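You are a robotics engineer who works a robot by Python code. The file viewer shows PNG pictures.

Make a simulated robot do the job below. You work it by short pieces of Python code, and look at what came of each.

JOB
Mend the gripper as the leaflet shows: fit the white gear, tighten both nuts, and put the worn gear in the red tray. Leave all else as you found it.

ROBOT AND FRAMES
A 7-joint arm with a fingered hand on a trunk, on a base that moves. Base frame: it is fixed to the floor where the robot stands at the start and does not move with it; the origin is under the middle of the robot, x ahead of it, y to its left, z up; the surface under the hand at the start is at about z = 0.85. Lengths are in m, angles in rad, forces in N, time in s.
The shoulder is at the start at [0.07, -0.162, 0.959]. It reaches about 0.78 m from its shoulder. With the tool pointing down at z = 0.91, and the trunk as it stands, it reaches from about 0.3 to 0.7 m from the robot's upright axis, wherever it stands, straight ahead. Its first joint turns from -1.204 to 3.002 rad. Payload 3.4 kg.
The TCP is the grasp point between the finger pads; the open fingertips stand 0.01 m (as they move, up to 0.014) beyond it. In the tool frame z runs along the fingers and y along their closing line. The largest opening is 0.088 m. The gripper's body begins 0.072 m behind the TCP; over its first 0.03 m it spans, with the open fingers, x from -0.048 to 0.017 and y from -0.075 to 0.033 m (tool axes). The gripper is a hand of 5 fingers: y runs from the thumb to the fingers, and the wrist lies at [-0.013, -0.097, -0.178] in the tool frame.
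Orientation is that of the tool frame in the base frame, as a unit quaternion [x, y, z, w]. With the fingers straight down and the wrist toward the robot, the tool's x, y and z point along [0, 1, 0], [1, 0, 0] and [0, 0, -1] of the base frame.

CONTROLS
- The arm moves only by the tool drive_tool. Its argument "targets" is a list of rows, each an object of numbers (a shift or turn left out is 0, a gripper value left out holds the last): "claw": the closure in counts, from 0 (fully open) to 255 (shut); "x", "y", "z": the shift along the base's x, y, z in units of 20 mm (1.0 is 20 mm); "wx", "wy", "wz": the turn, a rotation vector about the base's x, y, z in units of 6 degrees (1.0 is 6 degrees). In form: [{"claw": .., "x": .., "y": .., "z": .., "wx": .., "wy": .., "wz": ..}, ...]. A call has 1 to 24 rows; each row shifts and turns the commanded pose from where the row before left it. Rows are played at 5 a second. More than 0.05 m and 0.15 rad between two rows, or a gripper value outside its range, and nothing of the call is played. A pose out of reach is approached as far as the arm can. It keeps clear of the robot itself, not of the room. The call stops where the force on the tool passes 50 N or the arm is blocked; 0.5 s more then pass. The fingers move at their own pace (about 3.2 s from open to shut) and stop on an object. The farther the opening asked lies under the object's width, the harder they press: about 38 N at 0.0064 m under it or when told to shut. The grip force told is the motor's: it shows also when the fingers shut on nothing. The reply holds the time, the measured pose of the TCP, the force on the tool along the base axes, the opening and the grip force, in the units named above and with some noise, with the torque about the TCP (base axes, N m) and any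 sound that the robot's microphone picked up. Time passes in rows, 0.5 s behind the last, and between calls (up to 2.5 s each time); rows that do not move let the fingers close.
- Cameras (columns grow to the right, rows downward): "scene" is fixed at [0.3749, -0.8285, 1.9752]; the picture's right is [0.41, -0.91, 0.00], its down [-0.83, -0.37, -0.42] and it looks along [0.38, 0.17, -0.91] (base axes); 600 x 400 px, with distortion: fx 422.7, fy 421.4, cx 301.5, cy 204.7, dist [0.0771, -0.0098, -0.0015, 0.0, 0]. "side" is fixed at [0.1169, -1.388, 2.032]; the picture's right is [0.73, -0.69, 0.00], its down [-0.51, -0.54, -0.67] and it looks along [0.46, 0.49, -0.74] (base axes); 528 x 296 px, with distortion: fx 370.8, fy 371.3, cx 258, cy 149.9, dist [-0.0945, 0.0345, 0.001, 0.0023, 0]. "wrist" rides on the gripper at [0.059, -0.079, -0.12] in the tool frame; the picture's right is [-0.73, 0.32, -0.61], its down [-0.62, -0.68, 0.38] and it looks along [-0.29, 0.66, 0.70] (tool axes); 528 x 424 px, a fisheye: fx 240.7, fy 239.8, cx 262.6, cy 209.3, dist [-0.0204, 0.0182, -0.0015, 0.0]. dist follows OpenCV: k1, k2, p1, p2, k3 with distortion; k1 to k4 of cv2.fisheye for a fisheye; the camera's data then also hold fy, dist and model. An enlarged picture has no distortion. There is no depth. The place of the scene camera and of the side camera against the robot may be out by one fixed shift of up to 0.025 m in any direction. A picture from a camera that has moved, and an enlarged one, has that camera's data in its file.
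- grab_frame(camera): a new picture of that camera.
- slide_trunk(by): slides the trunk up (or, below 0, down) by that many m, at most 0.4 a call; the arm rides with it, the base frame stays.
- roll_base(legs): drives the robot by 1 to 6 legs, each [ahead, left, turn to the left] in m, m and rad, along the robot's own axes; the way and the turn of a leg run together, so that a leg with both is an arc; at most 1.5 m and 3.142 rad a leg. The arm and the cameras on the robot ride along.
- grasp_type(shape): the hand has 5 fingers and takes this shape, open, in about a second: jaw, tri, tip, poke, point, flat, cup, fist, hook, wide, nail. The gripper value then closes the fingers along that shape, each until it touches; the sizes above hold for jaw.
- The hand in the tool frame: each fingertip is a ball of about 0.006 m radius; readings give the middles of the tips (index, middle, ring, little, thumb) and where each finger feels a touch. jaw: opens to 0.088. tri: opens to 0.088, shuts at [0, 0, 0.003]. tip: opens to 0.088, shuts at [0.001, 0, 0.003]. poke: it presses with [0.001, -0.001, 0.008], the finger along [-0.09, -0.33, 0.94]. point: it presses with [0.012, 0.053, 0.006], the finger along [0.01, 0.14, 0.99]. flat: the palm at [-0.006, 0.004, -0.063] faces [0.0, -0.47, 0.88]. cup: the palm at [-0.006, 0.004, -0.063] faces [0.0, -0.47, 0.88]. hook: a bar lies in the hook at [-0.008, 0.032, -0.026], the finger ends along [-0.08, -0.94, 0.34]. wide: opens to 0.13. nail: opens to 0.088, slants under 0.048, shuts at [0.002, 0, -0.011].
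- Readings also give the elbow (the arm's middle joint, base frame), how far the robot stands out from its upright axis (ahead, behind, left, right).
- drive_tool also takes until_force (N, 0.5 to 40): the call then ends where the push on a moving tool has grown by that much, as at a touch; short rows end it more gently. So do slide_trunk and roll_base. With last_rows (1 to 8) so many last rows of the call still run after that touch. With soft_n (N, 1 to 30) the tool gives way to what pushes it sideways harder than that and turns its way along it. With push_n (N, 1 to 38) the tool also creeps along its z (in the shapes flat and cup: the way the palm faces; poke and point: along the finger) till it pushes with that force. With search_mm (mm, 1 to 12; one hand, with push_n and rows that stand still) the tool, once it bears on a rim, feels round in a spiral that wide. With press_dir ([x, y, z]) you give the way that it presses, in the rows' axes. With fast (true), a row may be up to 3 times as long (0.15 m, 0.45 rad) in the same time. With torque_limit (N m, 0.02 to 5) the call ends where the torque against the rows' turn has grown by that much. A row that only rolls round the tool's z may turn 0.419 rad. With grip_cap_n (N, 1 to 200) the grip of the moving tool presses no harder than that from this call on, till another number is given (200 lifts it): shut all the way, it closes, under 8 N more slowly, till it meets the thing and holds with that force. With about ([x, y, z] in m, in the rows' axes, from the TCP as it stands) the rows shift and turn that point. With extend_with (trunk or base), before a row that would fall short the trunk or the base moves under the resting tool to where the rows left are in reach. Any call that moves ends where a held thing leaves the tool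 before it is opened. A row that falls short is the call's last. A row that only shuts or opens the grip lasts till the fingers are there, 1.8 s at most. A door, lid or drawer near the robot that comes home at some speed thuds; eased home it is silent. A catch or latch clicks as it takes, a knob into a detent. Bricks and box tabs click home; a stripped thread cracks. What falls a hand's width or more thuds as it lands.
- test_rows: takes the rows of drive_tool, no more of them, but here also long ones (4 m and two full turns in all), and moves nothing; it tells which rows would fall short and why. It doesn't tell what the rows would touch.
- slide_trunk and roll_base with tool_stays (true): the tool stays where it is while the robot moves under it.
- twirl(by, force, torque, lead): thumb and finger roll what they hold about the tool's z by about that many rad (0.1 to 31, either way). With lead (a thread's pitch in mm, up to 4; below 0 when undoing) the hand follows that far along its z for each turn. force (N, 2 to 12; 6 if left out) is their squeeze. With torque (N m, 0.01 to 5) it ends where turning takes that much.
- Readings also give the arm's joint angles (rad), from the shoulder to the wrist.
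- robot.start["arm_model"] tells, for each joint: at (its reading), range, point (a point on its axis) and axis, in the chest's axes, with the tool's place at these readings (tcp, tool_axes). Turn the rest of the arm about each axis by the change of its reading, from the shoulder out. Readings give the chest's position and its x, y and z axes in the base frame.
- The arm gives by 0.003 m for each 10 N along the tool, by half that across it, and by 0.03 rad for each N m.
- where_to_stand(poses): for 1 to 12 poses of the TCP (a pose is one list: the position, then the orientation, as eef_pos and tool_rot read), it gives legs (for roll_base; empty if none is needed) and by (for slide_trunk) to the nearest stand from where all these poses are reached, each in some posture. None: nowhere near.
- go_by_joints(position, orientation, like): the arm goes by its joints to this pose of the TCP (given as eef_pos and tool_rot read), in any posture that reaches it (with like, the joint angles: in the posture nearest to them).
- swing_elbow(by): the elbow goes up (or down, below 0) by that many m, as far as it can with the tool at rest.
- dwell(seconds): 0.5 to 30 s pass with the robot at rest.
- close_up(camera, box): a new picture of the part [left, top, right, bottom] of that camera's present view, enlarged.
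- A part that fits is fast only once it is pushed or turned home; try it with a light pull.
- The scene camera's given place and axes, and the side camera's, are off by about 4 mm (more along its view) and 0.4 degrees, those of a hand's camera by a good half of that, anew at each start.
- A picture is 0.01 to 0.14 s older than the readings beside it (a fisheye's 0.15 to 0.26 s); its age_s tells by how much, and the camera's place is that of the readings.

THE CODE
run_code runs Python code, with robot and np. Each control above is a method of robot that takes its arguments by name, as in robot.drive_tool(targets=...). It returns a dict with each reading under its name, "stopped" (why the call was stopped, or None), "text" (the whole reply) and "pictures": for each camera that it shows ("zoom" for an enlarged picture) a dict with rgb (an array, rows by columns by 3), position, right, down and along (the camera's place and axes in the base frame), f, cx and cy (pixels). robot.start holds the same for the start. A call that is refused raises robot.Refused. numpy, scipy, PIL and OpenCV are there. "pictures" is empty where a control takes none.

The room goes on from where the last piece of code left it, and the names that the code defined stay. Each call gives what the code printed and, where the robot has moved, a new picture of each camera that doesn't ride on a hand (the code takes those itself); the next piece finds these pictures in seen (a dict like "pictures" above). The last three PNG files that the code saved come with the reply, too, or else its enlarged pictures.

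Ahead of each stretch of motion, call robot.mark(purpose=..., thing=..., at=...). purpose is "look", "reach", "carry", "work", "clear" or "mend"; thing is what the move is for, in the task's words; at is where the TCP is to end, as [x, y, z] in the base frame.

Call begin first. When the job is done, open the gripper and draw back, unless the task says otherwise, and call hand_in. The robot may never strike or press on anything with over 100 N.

Request:
begin()

```text
The code runs in /workdir/runs/start0.
t: 0.0
eef_pos: [0.5294, -0.143, 1.071]
tool_rot: [0.707, 0.708, 0.002, 0.0]
wrist_force: [0.1, 0.6, 0.0]
torque: [-0.01, -0.01, 0.04]
opening: 0.0876
grasp_force: 0.1
shape: jaw
fingertips: [[0.0049, 0.0497, 0.0021], [-0.0091, 0.0509, 0.0026], [-0.0229, 0.0502, 0.0002], [-0.0355, 0.0484, -0.0162], [-0.0003, -0.0499, 0.0008]]
joint angles: [2.44, 0.618, -1.887, 1.459, 1.775, -1.41, 0.796]
elbow: [0.2485, -0.3179, 1.1595]
trunk travel left (down, up): [-0.446, 0.494]
robot x, y, heading: [0.0004, -0.0021, 0.004]
stands out: [0.593, 0.261, 0.261, 0.394]
chest position: [0.0011, -0.002, 0.9587]
chest axes: [[1.0, 0.0, -0.0007], [0.0, 1.0, 0.0016], [0.0007, -0.0016, 1.0]]
at 0 s; pictures: scene, side
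```

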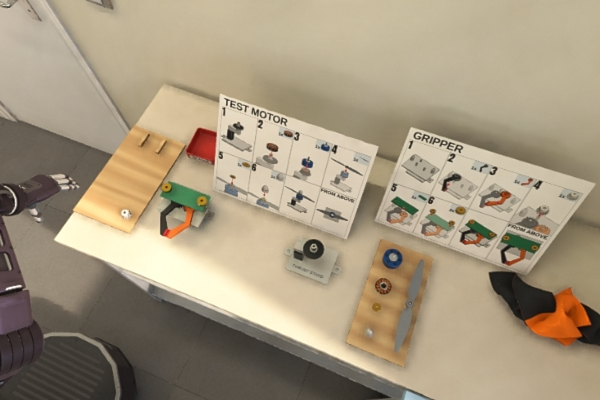

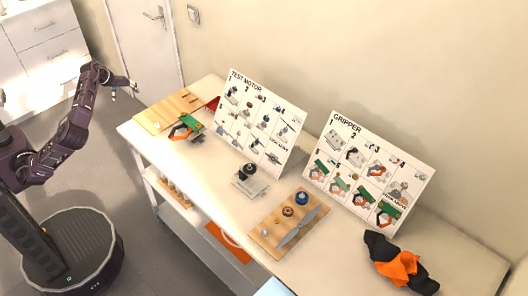

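```python
from PIL import Image
import cv2
def save(p, name, scale=1):
    im=Image.fromarray(p['rgb'])
    if scale!=1: im=im.resize((int(im.width*scale),int(im.height*scale)),Image.LANCZOS)
    im.save(name)
r=robot.close_up(camera='scene',box=[370,115,600,285])
print(r['text']); print({k:(v if k!='rgb' else v.shape) for k,v in r['pictures']['zoom'].items()})
save(r['pictures']['zoom'],'a.png',1.5)
r=robot.close_up(camera='scene',box=[60,110,240,250])
save(r['pictures']['zoom'],'b.png',1.5)
print({k:v for k,v in robot.start.items() if k!='pictures'})
```

```text
2.33 times; it has an f, cx and cy of its own
{'position': array([ 0.3749, -0.8285,  1.9752]), 'right': array([ 0.4093, -0.9124,  0.    ]), 'down': array([-0.8272, -0.3711, -0.4219]), 'along': array([ 0.3849,  0.1727, -0.9066]), 'f': 985.7, 'cx': -114.8, 'cy': 208.4, 'age_s': 0.08, 'rgb': (396, 600, 3)}
{'stopped': None, 'text': 't: 0.0\neef_pos: [0.5294, -0.143, 1.071]\ntool_rot: [0.707, 0.708, 0.002, 0.0]\nwrist_force: [0.1, 0.6, 0.0]\ntorque: [-0.01, -0.01, 0.04]\nopening: 0.0876\ngrasp_force: 0.1\nshape: jaw\nfingertips: [[0.0049, 0.0497, 0.0021], [-0.0091, 0.0509, 0.0026], [-0.0229, 0.0502, 0.0002], [-0.0355, 0.0484, -0.0162], [-0.0003, -0.0499, 0.0008]]\njoint angles: [2.44, 0.618, -1.887, 1.459, 1.775, -1.41, 0.796]\nelbow: [0.2485, -0.3179, 1.1595]\ntrunk travel left (down, up): [-0.446, 0.494]\nrobot x, y, heading: [0.0004, -0.0021, 0.004]\nstands out: [0.593, 0.261, 0.261, 0.394]\nchest position: [0.0011, -0.002, 0.9587]\nchest axes: [[1.0, 0.0, -0.0007], [0.0, 1.0, 0.0016], [0.0007, -0.0016, 1.0]]', 't': 0.0, 'eef_pos': [0.5294, -0.143, 1.071], 'tool_rot': [0.707, 0.708, 0.002, 0.0], 'wrist_force': [0.1, 0.6, 0.0], 'torque': [-0.01, -0.01, 0.04], 'opening': 0.0876, 'grasp_force': 0.1, 'shape': 'jaw',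 'fingertips': [[0.0049, 0.0497, 0.0021], [-0.0091, 0.0509, 0.0026], [-0.0229, 0.0502, 0.0002], [-0.0355, 0.0484, -0.0162], [-0.0003, -0.0499, 0.0008]], 'joint angles': [2.44, 0.618, -1.887, 1.459, 1.775, -1.41, 0.796], 'elbow': [0.2485, -0.3179, 1.1595], 'trunk travel left (down, up)': [-0.446, 0.494], 'robot x, y, heading': [0.0004, -0.0021, 0.004], 'stands out': [0.593, 0.261, 0.261, 0.394], 'chest position': [0.0011, -0.002, 0.9587], 'chest axes': [[1.0, 0.0, -0.0007], [0.0, 1.0, 0.0016], [0.0007, -0.0016, 1.0]], 'arm_model': {'at': [2.4398, 0.61767, -1.88705, 1.4591, 1.7743, -1.41023, 0.79552], 'range': [[-1.15192, 2.96706], [-0.40143, 2.56563], [-2.56563, 2.56563], [0.03491, 2.51327], [-2.86234, 2.86234], [-1.41372, 1.41372], [-3.00197, 3.00197]], 'point': [[0.0693, -0.0936, 0.0002], [0.0693, -0.1602, 0.0003], [0.118, -0.2137, 0.0581], [0.2487, -0.3167, 0.1993], [0.3158, -0.2766, 0.2402], [0.4307, -0.1512, 0.2912], [0.4639, -0.1513, 0.2473]], 'axis': [[0.0, -1.0, 0.0016], [0.7642, -0.001, -0.645], [0.5258, -0.5782, 0.6239], [-0.6101, 0.2547, 0.7503], [0.6476, 0.7059, 0.287], [0.5704, -0.6988, 0.4318], [0.6023, -0.0016, -0.7983]], 'slides': [False, False, False, False, False, False, False], 'tcp': [0.5277, -0.139, 0.1134], 'tool_axes': [[-0.0003, 1.0, -0.0022], [1.0, 0.0003, 0.0006], [0.0006, -0.0022, -1.0]]}}
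at 0 s; pictures: a.png, b.png
```

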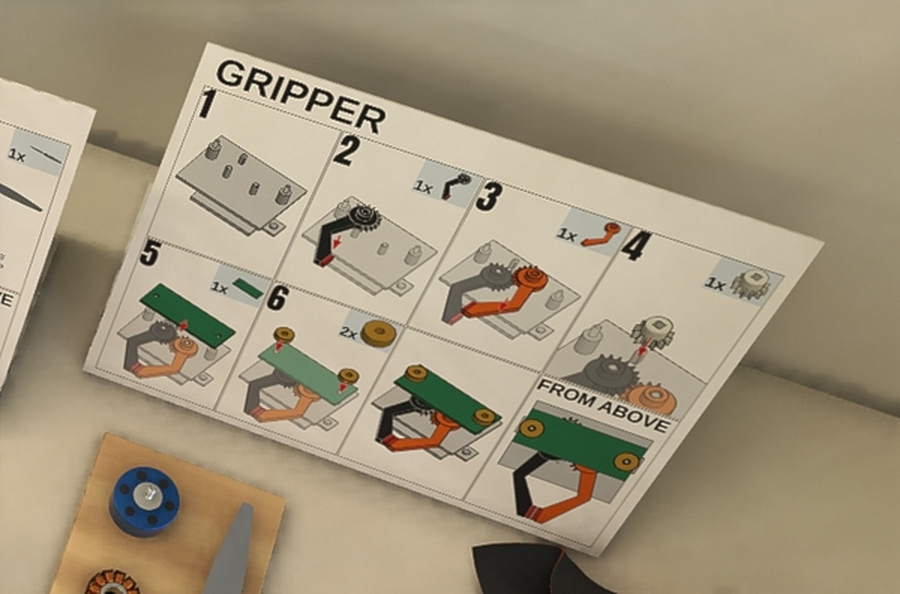

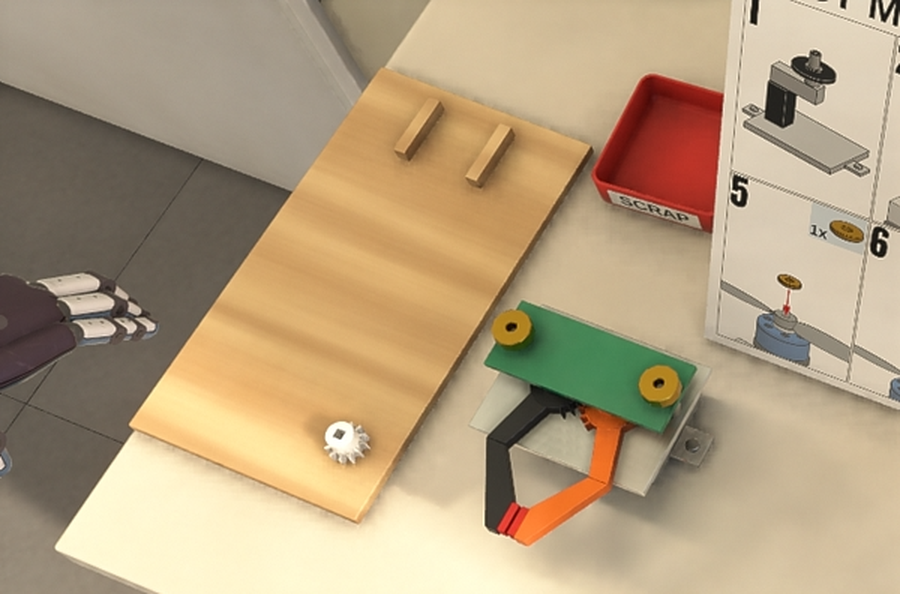

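```python
def zoom(cam,box,name,scale=1.5):
    r=robot.close_up(camera=cam,box=box)
    p=r['pictures']['zoom']; save(p,name,scale); return p
z1=zoom('scene',[390,135,490,205],'a.png',2)
z2=zoom('scene',[480,160,590,240],'b.png',2)
z3=zoom('scene',[375,180,475,250],'c.png',2)
```

```text
at 0 s; pictures: a.png, b.png, c.png
```

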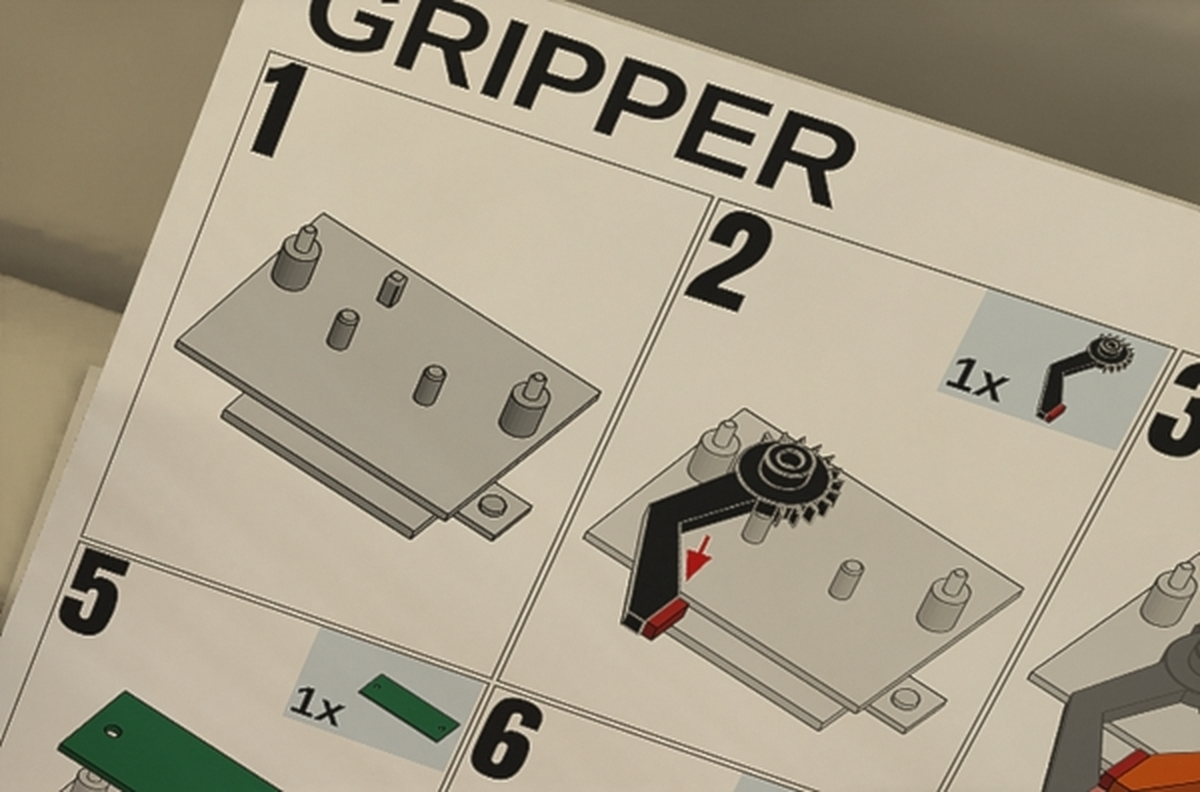

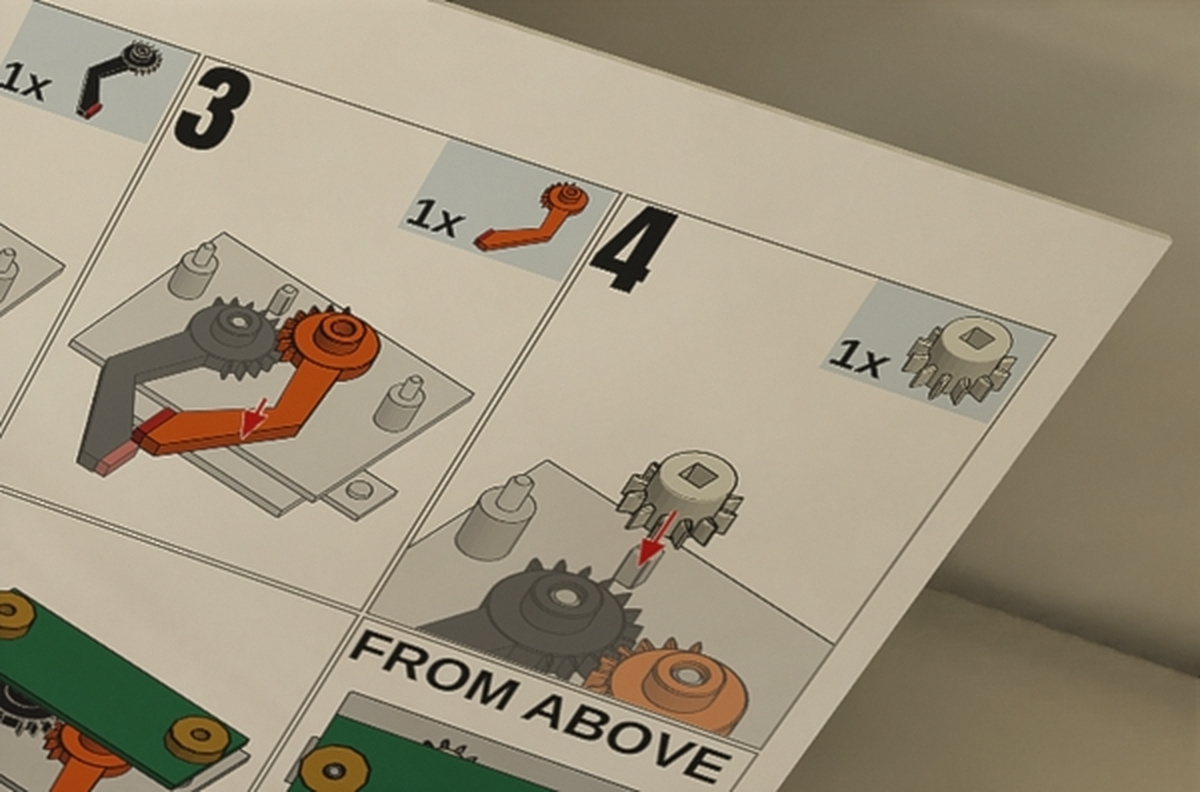

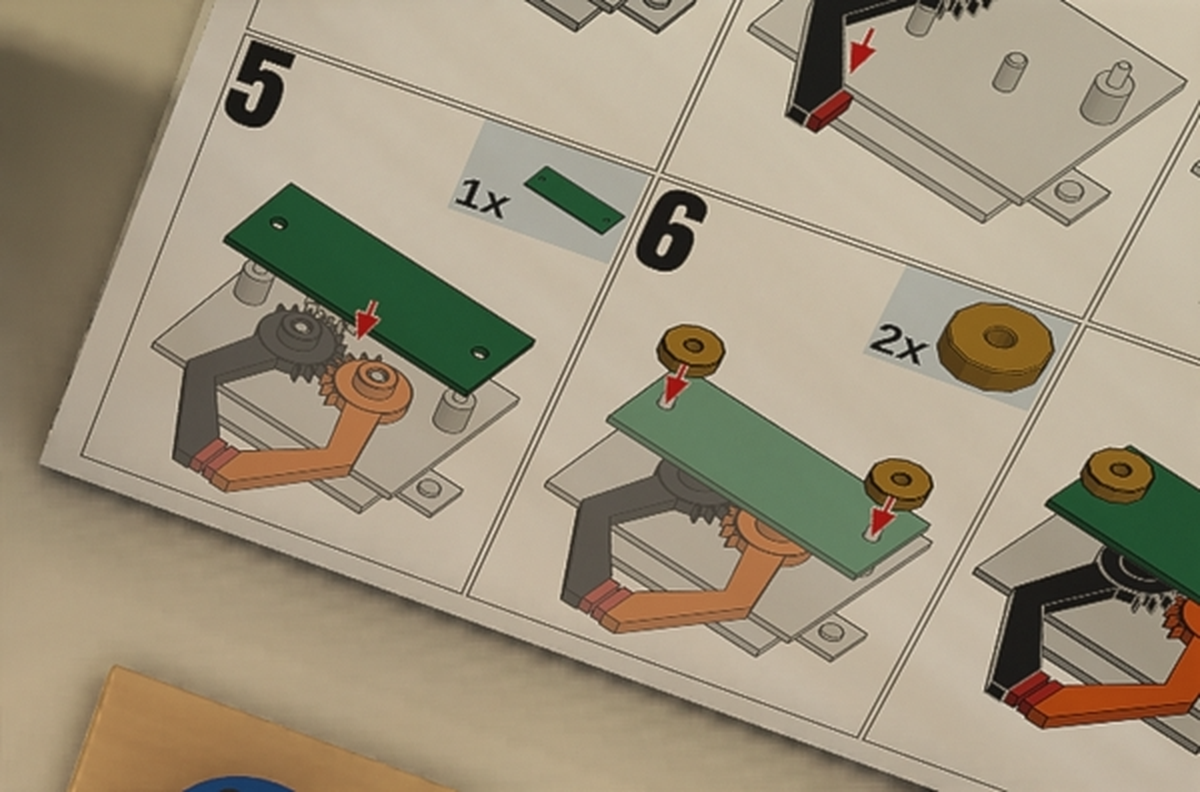

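```python
z4=zoom('scene',[450,205,550,275],'a.png',2)
zg=zoom('scene',[135,175,235,242],'b.png',2)
zw=zoom('scene',[76,180,176,247],'c.png',2)
```

```text
at 0 s; pictures: a.png, b.png, c.png
```

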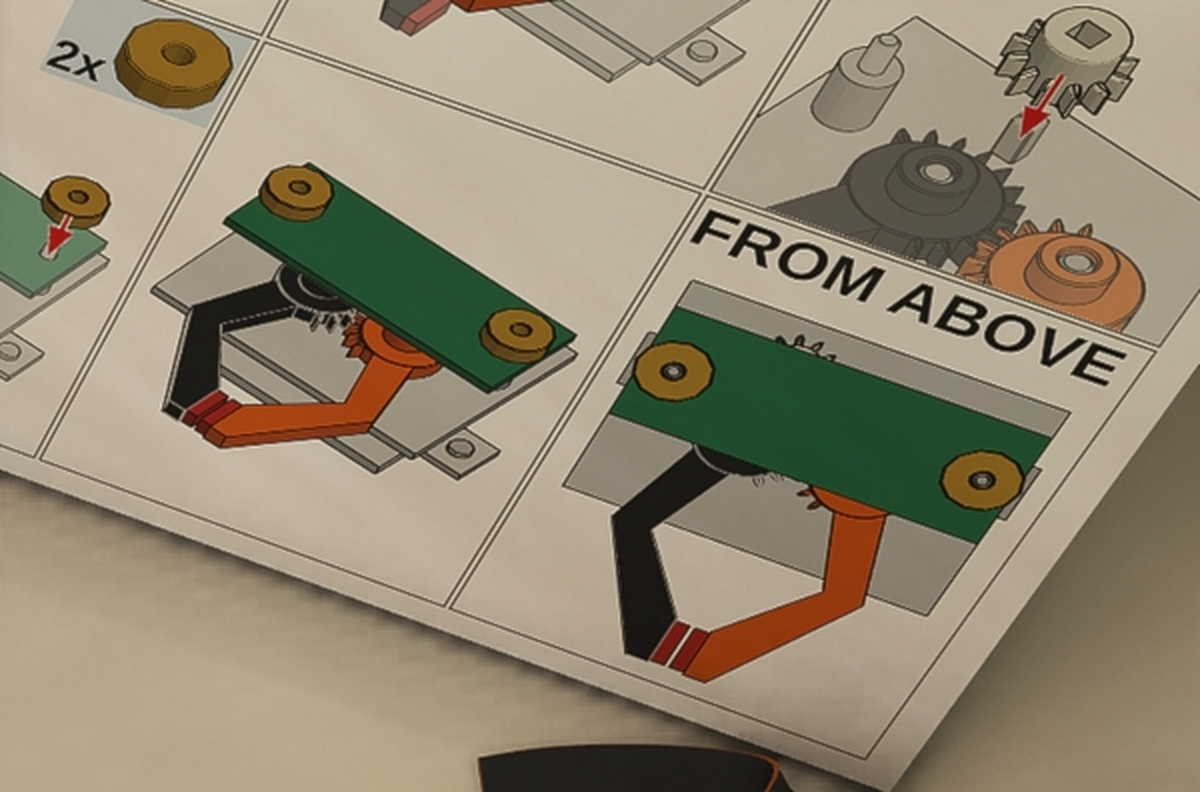

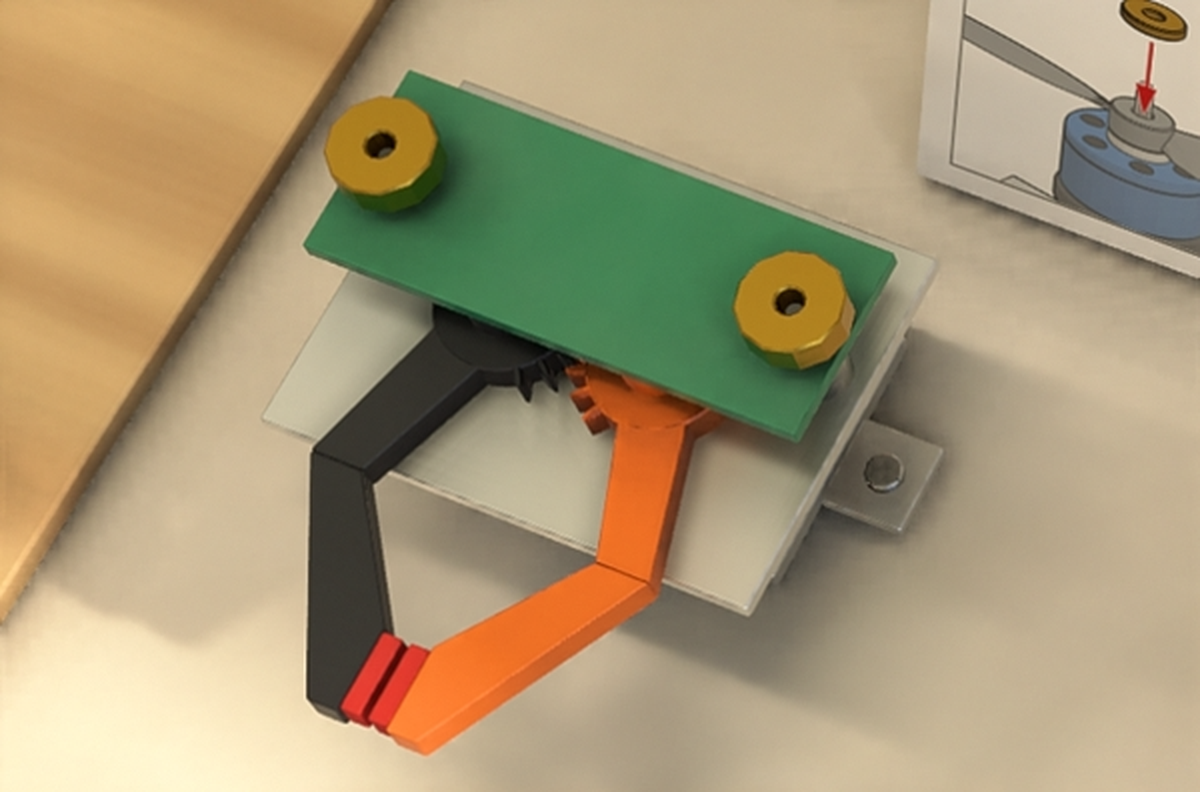

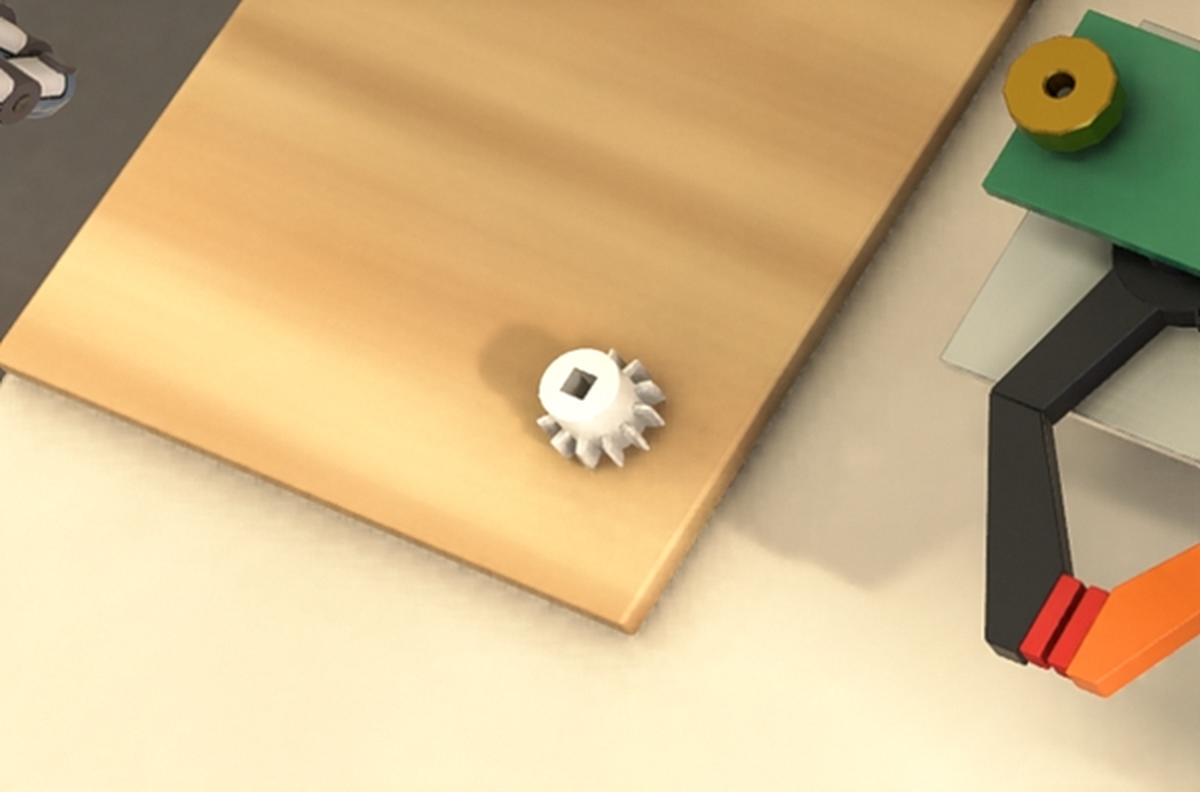

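```python
sg=zoom('side',[145,98,233,148],'a.png',2)
sb=zoom('side',[115,70,245,145],'b.png',2)
r=robot.grab_frame(camera='wrist'); w0=r['pictures']['wrist']; save(w0,'c.png',2)
for p in (sg,sb,w0,zg,zw): print({k:(v if k!='rgb' else v.shape) for k,v in p.items()})
```

```text
{'position': array([ 0.1169, -1.388 ,  2.032 ]), 'right': array([ 0.7265, -0.6871,  0.    ]), 'down': array([-0.5074, -0.5365, -0.6743]), 'along': array([ 0.4633,  0.4899, -0.7385]), 'f': 2169.5, 'cx': 672.2, 'cy': 307.4, 'age_s': 0.093, 'rgb': (296, 528, 3)}
{'position': array([ 0.1169, -1.388 ,  2.032 ]), 'right': array([ 0.7265, -0.6871,  0.    ]), 'down': array([-0.5074, -0.5365, -0.6743]), 'along': array([ 0.4633,  0.4899, -0.7385]), 'f': 1433.2, 'cx': 571.4, 'cy': 315.0, 'age_s': 0.093, 'rgb': (296, 528, 3)}
{'position': array([ 0.4505, -0.0829,  1.193 ]), 'right': array([ 0.3233, -0.726 ,  0.6069]), 'down': array([-0.6808, -0.6239, -0.3838]), 'along': array([ 0.6573, -0.2892, -0.6959]), 'f': 240.7, 'cx': 262.6, 'cy': 209.3, 'fy': 239.8, 'dist': array([-0.0204,  0.0182, -0.0015,  0.    ]), 'model': 'fisheye', 'age_s': 0.226, 'rgb': (424, 528, 3)}
{'position': array([ 0.3749, -0.8285,  1.9752]), 'right': array([ 0.4093, -0.9124,  0.    ]), 'down': array([-0.8272, -0.3711, -0.4219]), 'along': array([ 0.3849,  0.1727, -0.9066]), 'f': 2496.6, 'cx': 982.1, 'cy': 175.1, 'age_s': 0.08, 'rgb': (396, 600, 3)}
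{'position': array([ 0.3749, -0.8285,  1.9752]), 'right': array([ 0.4093, -0.9124,  0.    ]), 'down': array([-0.8272, -0.3711, -0.4219]), 'along': array([ 0.3849,  0.1727, -0.9066]), 'f': 2505.8, 'cx': 1324.5, 'cy': 145.4, 'age_s': 0.08, 'rgb': (396, 600, 3)}
at 0 s; pictures: a.png, b.png, c.png
```

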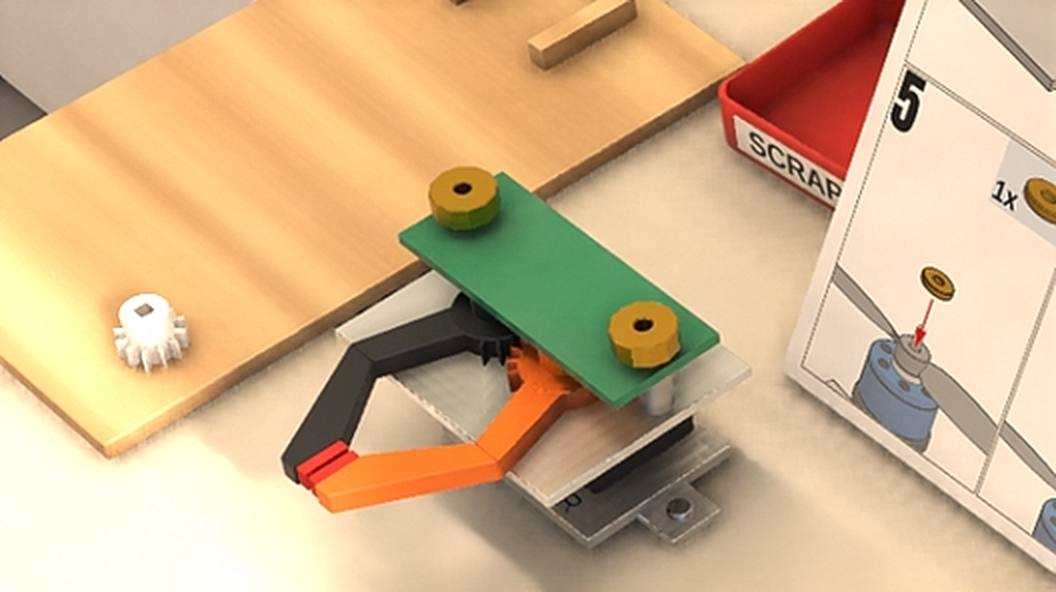

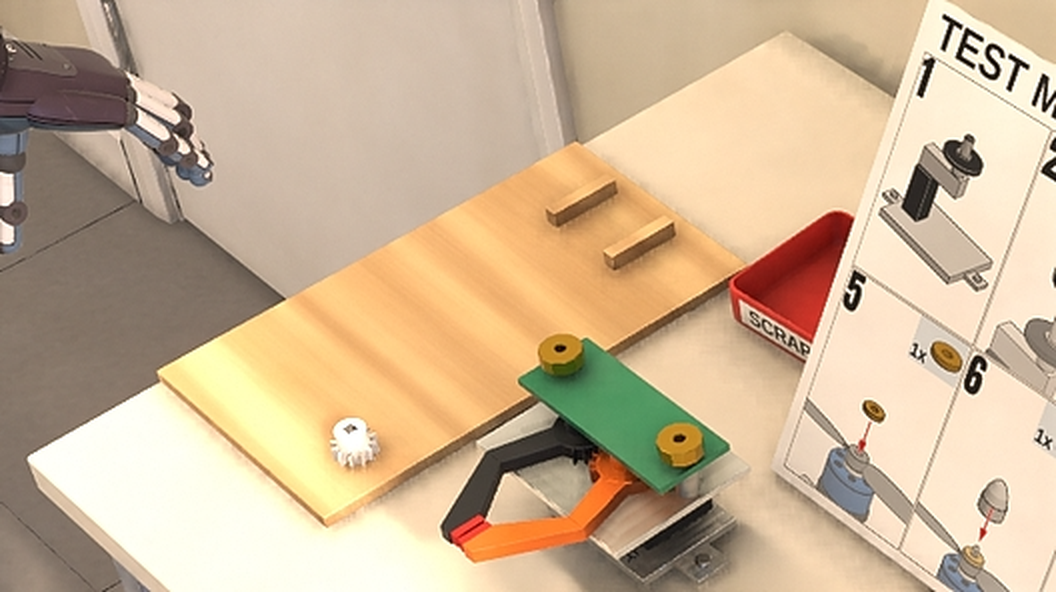

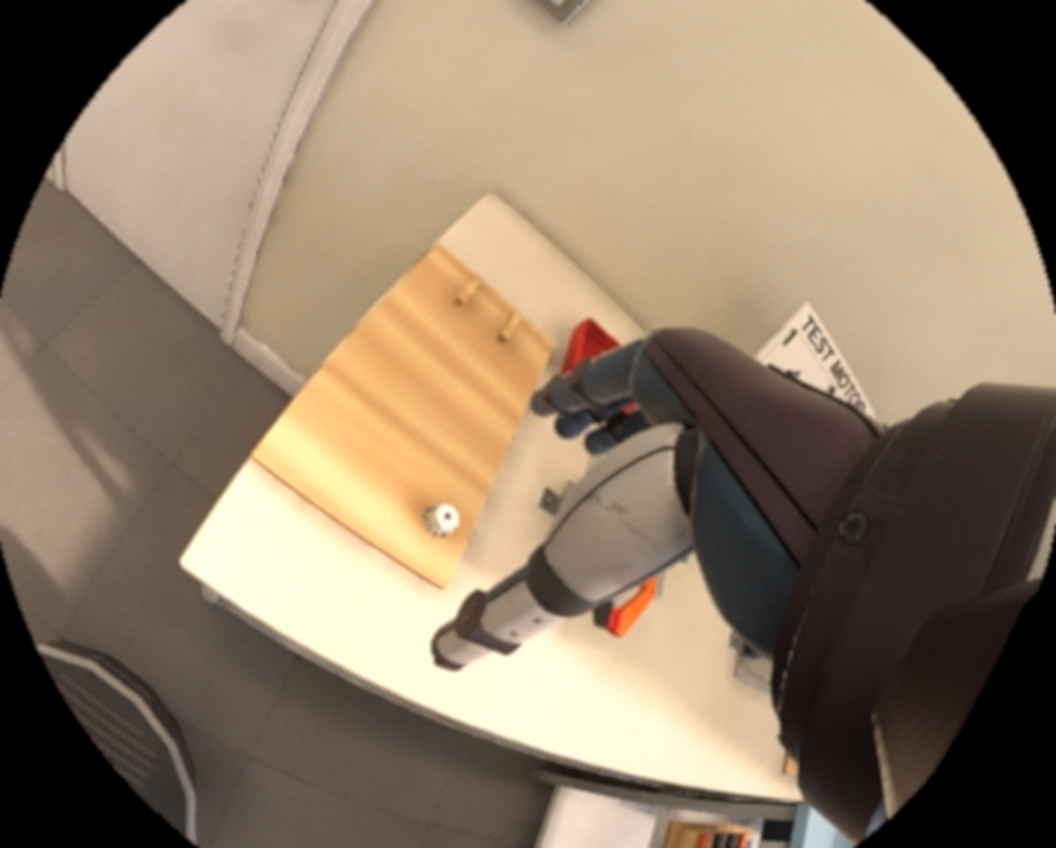

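```python
from scipy.spatial.transform import Rotation as Rot
np.set_printoptions(precision=4,suppress=True,linewidth=150)
def camR(p): return np.array([p['right'],p['down'],p['along']]).T
def ray(p,u,v,s=1):
    u=(u+0.5)/s-0.5; v=(v+0.5)/s-0.5
    f=p['f']; fy=p.get('fy',f)
    K=np.array([[f,0,p['cx']],[0,fy,p['cy']],[0,0,1]])
    pt=np.array([[[u,v]]],float)
    if p.get('model')=='fisheye':
        x,y=cv2.fisheye.undistortPoints(pt,K,np.array(p['dist'],float))[0,0]
    elif p.get('dist') is not None:
        x,y=cv2.undistortPoints(pt,K,np.array(p['dist'],float))[0,0]
    else: x,y=(u-p['cx'])/f,(v-p['cy'])/fy
    d=camR(p)@np.array([x,y,1]); return np.array(p['position'],float),d/np.linalg.norm(d)
def proj(p,X,s=1):
    X=np.atleast_2d(np.array(X,float))
    c=(X-np.array(p['position']))@camR(p)
    f=p['f']; fy=p.get('fy',f)
    K=np.array([[f,0,p['cx']],[0,fy,p['cy']],[0,0,1]])
    if p.get('model')=='fisheye':
        uv=cv2.fisheye.projectPoints(c[None],np.zeros(3),np.zeros(3),K,np.array(p['dist'],float))[0][0]
    elif p.get('dist') is not None:
        uv=cv2.projectPoints(c,np.zeros(3),np.zeros(3),K,np.array(p['dist'],float))[0][:,0]
    else: uv=np.c_[f*c[:,0]/c[:,2]+p['cx'],fy*c[:,1]/c[:,2]+p['cy']]
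    return (uv+0.5)*s-0.5
def tri(*rays):
    A=np.zeros((3,3));b=np.zeros(3)
    for o,d in rays:
        M=np.eye(3)-np.outer(d,d);A+=M;b+=M@o
    X=np.linalg.solve(A,b)
    return X,[float(np.linalg.norm(np.cross(X-o,d))) for o,d in rays]
def onz(r,z):
    o,d=r; return o+d*(z-o[2])/d[2]
pairs={'nutL':((zg,380,144),(sg,462,188)),'nutR':((zg,790,301),(sg,642,324)),
'covFL':((zg,304,244),(sg,399,236)),'covBL':((zg,409,70),(sg,501,172)),'covBR':((zg,895,254),(sg,719,335)),'covFR':((zg,797,435),(sg,614,402)),
'gear':((zw,579,384),(sg,144,310)),'plFL':((zg,262,417),(sg,335,331)),'plFR':((zg,749,609),(sg,549,503)),'plBR':((zg,936,259),(sg,751,369)),'bolt':((zg,884,471),(sg,679,507))}
for k,(a,b) in pairs.items(): print(k,tri(ray(*a,2),ray(*b,2)))
wa=zoom('wrist',[170,210,290,306],'a.png',2)
wb=zoom('wrist',[200,105,320,201],'b.png',2)
zb=zoom('scene',[115,115,225,188],'c.png',2)
```

```text
nutL (array([ 0.7166, -0.2661,  0.9275]), [0.0009156241404245887, 0.0009156241404243847])
nutR (array([ 0.7187, -0.3767,  0.932 ]), [0.0006752886017506993, 0.0006752886017506258])
covFL (array([ 0.6919, -0.2551,  0.9112]), [0.0012055995597394272, 0.001205599559739262])
covBL (array([ 0.7414, -0.2535,  0.9123]), [0.0006756342107720783, 0.000675634210772244])
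covBR (array([ 0.7448, -0.3861,  0.9158]), [0.0005767518009289715, 0.0005767518009292248])
covFR (array([ 0.6942, -0.3891,  0.9175]), [0.0007915766206790507, 0.0007915766206792004])
gear (array([ 0.6223, -0.1647,  0.8553]), [0.002115364496446227, 0.00211536449644638])
plFL (array([ 0.6557, -0.2577,  0.8868]), [0.0013642803624377227, 0.0013642803624377324])
plFR (array([ 0.6595, -0.3897,  0.8896]), [0.001182216709867, 0.0011822167098666228])
plBR (array([ 0.7574, -0.3845,  0.8885]), [0.0007561642621634128, 0.0007561642621634933])
bolt (array([ 0.7185, -0.3811,  0.8387]), [0.0010731299851797383, 0.0010731299851796674])
at 0 s; pictures: a.png, b.png, c.png
```

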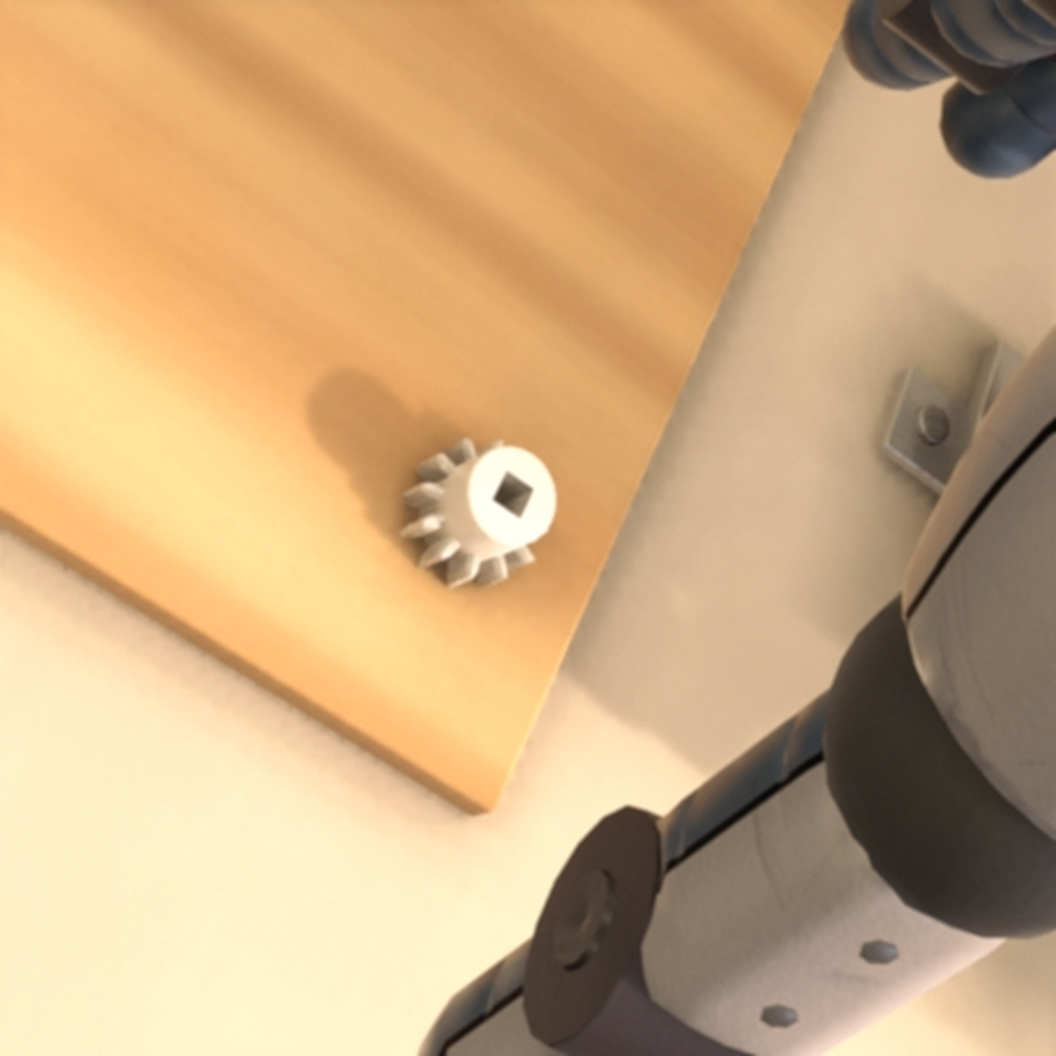

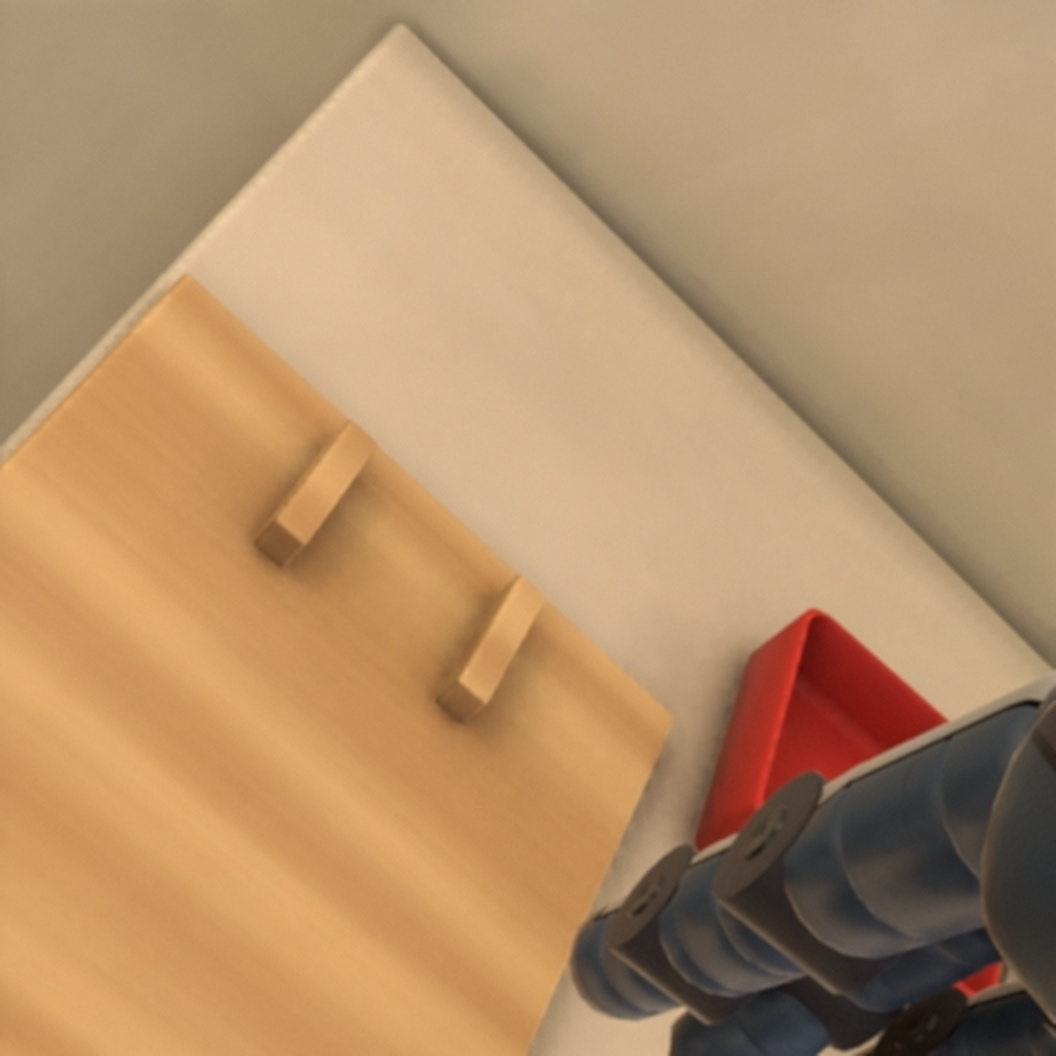

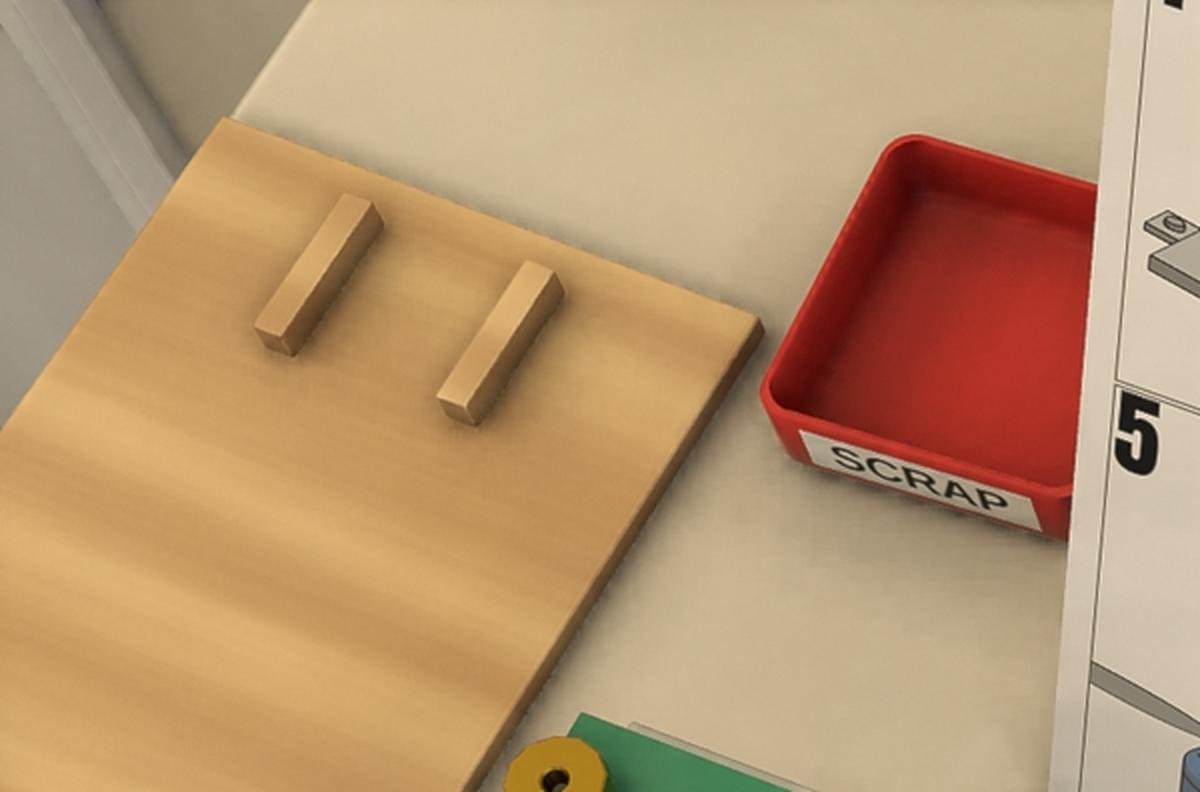

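```python
from PIL import ImageDraw
last=robot.start
def pose(r=None):
    r=r or last
    return np.array(r['eef_pos']),Rot.from_quat(r['tool_rot'])
def tips(r=None):
    r=r or last
    p,R=pose(r); return p+R.apply(np.array(r['fingertips']))
def overlay(p,pts,name,s=2,rad=None):
    im=Image.fromarray(p['rgb']); im=im.resize((int(im.width*s),int(im.height*s)),Image.LANCZOS)
    d=ImageDraw.Draw(im)
    pts=np.atleast_2d(pts)
    for X,(u,v) in zip(pts,proj(p,pts,s)):
        d.line([u-5,v,u+5,v],fill=(255,0,255)); d.line([u,v-5,u,v+5],fill=(255,0,255))
        if rad:
            rr=rad*p['f']*s/((X-p['position'])@p['along']); d.ellipse([u-rr,v-rr,u+rr,v+rr],outline=(0,255,255))
    im.save(name)
zh=zoom('scene',[0,165,100,232],'a.png',2); overlay(zh,tips(),'a.png',2,0.006)
sh=zoom('side',[80,65,168,115],'b.png',2); overlay(sh,tips(),'b.png',2,0.006)
wh=zoom('wrist',[180,170,350,340],'c.png',2); overlay(wh,tips(),'c.png',2,0.006)
print(proj(zh,tips(),2),proj(sh,tips(),2),proj(wh,tips(),2))
print({k:(v if k!='rgb' else v.shape) for k,v in wh.items()})
```

```text
[[818.4889 254.3126]
 [880.6526 275.9614]
 [929.7147 298.5511]
 [938.2828 292.0068]
 [521.3466 679.9858]] [[652.491  291.7452]
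 [675.8417 308.9728]
 [692.5185 322.054 ]
 [695.4251 304.2519]
 [410.6315 417.5606]] [[555.0287 191.7123]
 [621.5108 246.3597]
 [693.9994 299.7438]
 [829.9362 322.7433]
 [289.8832 907.1561]]
{'position': array([ 0.4505, -0.0829,  1.193 ]), 'right': array([ 0.3233, -0.726 ,  0.6069]), 'down': array([-0.6808, -0.6239, -0.3838]), 'along': array([ 0.6573, -0.2892, -0.6959]), 'f': 634.7, 'cx': 255.6, 'cy': 114.6, 'age_s': 0.226, 'rgb': (528, 528, 3)}
at 0 s; pictures: a.png, b.png, c.png
```

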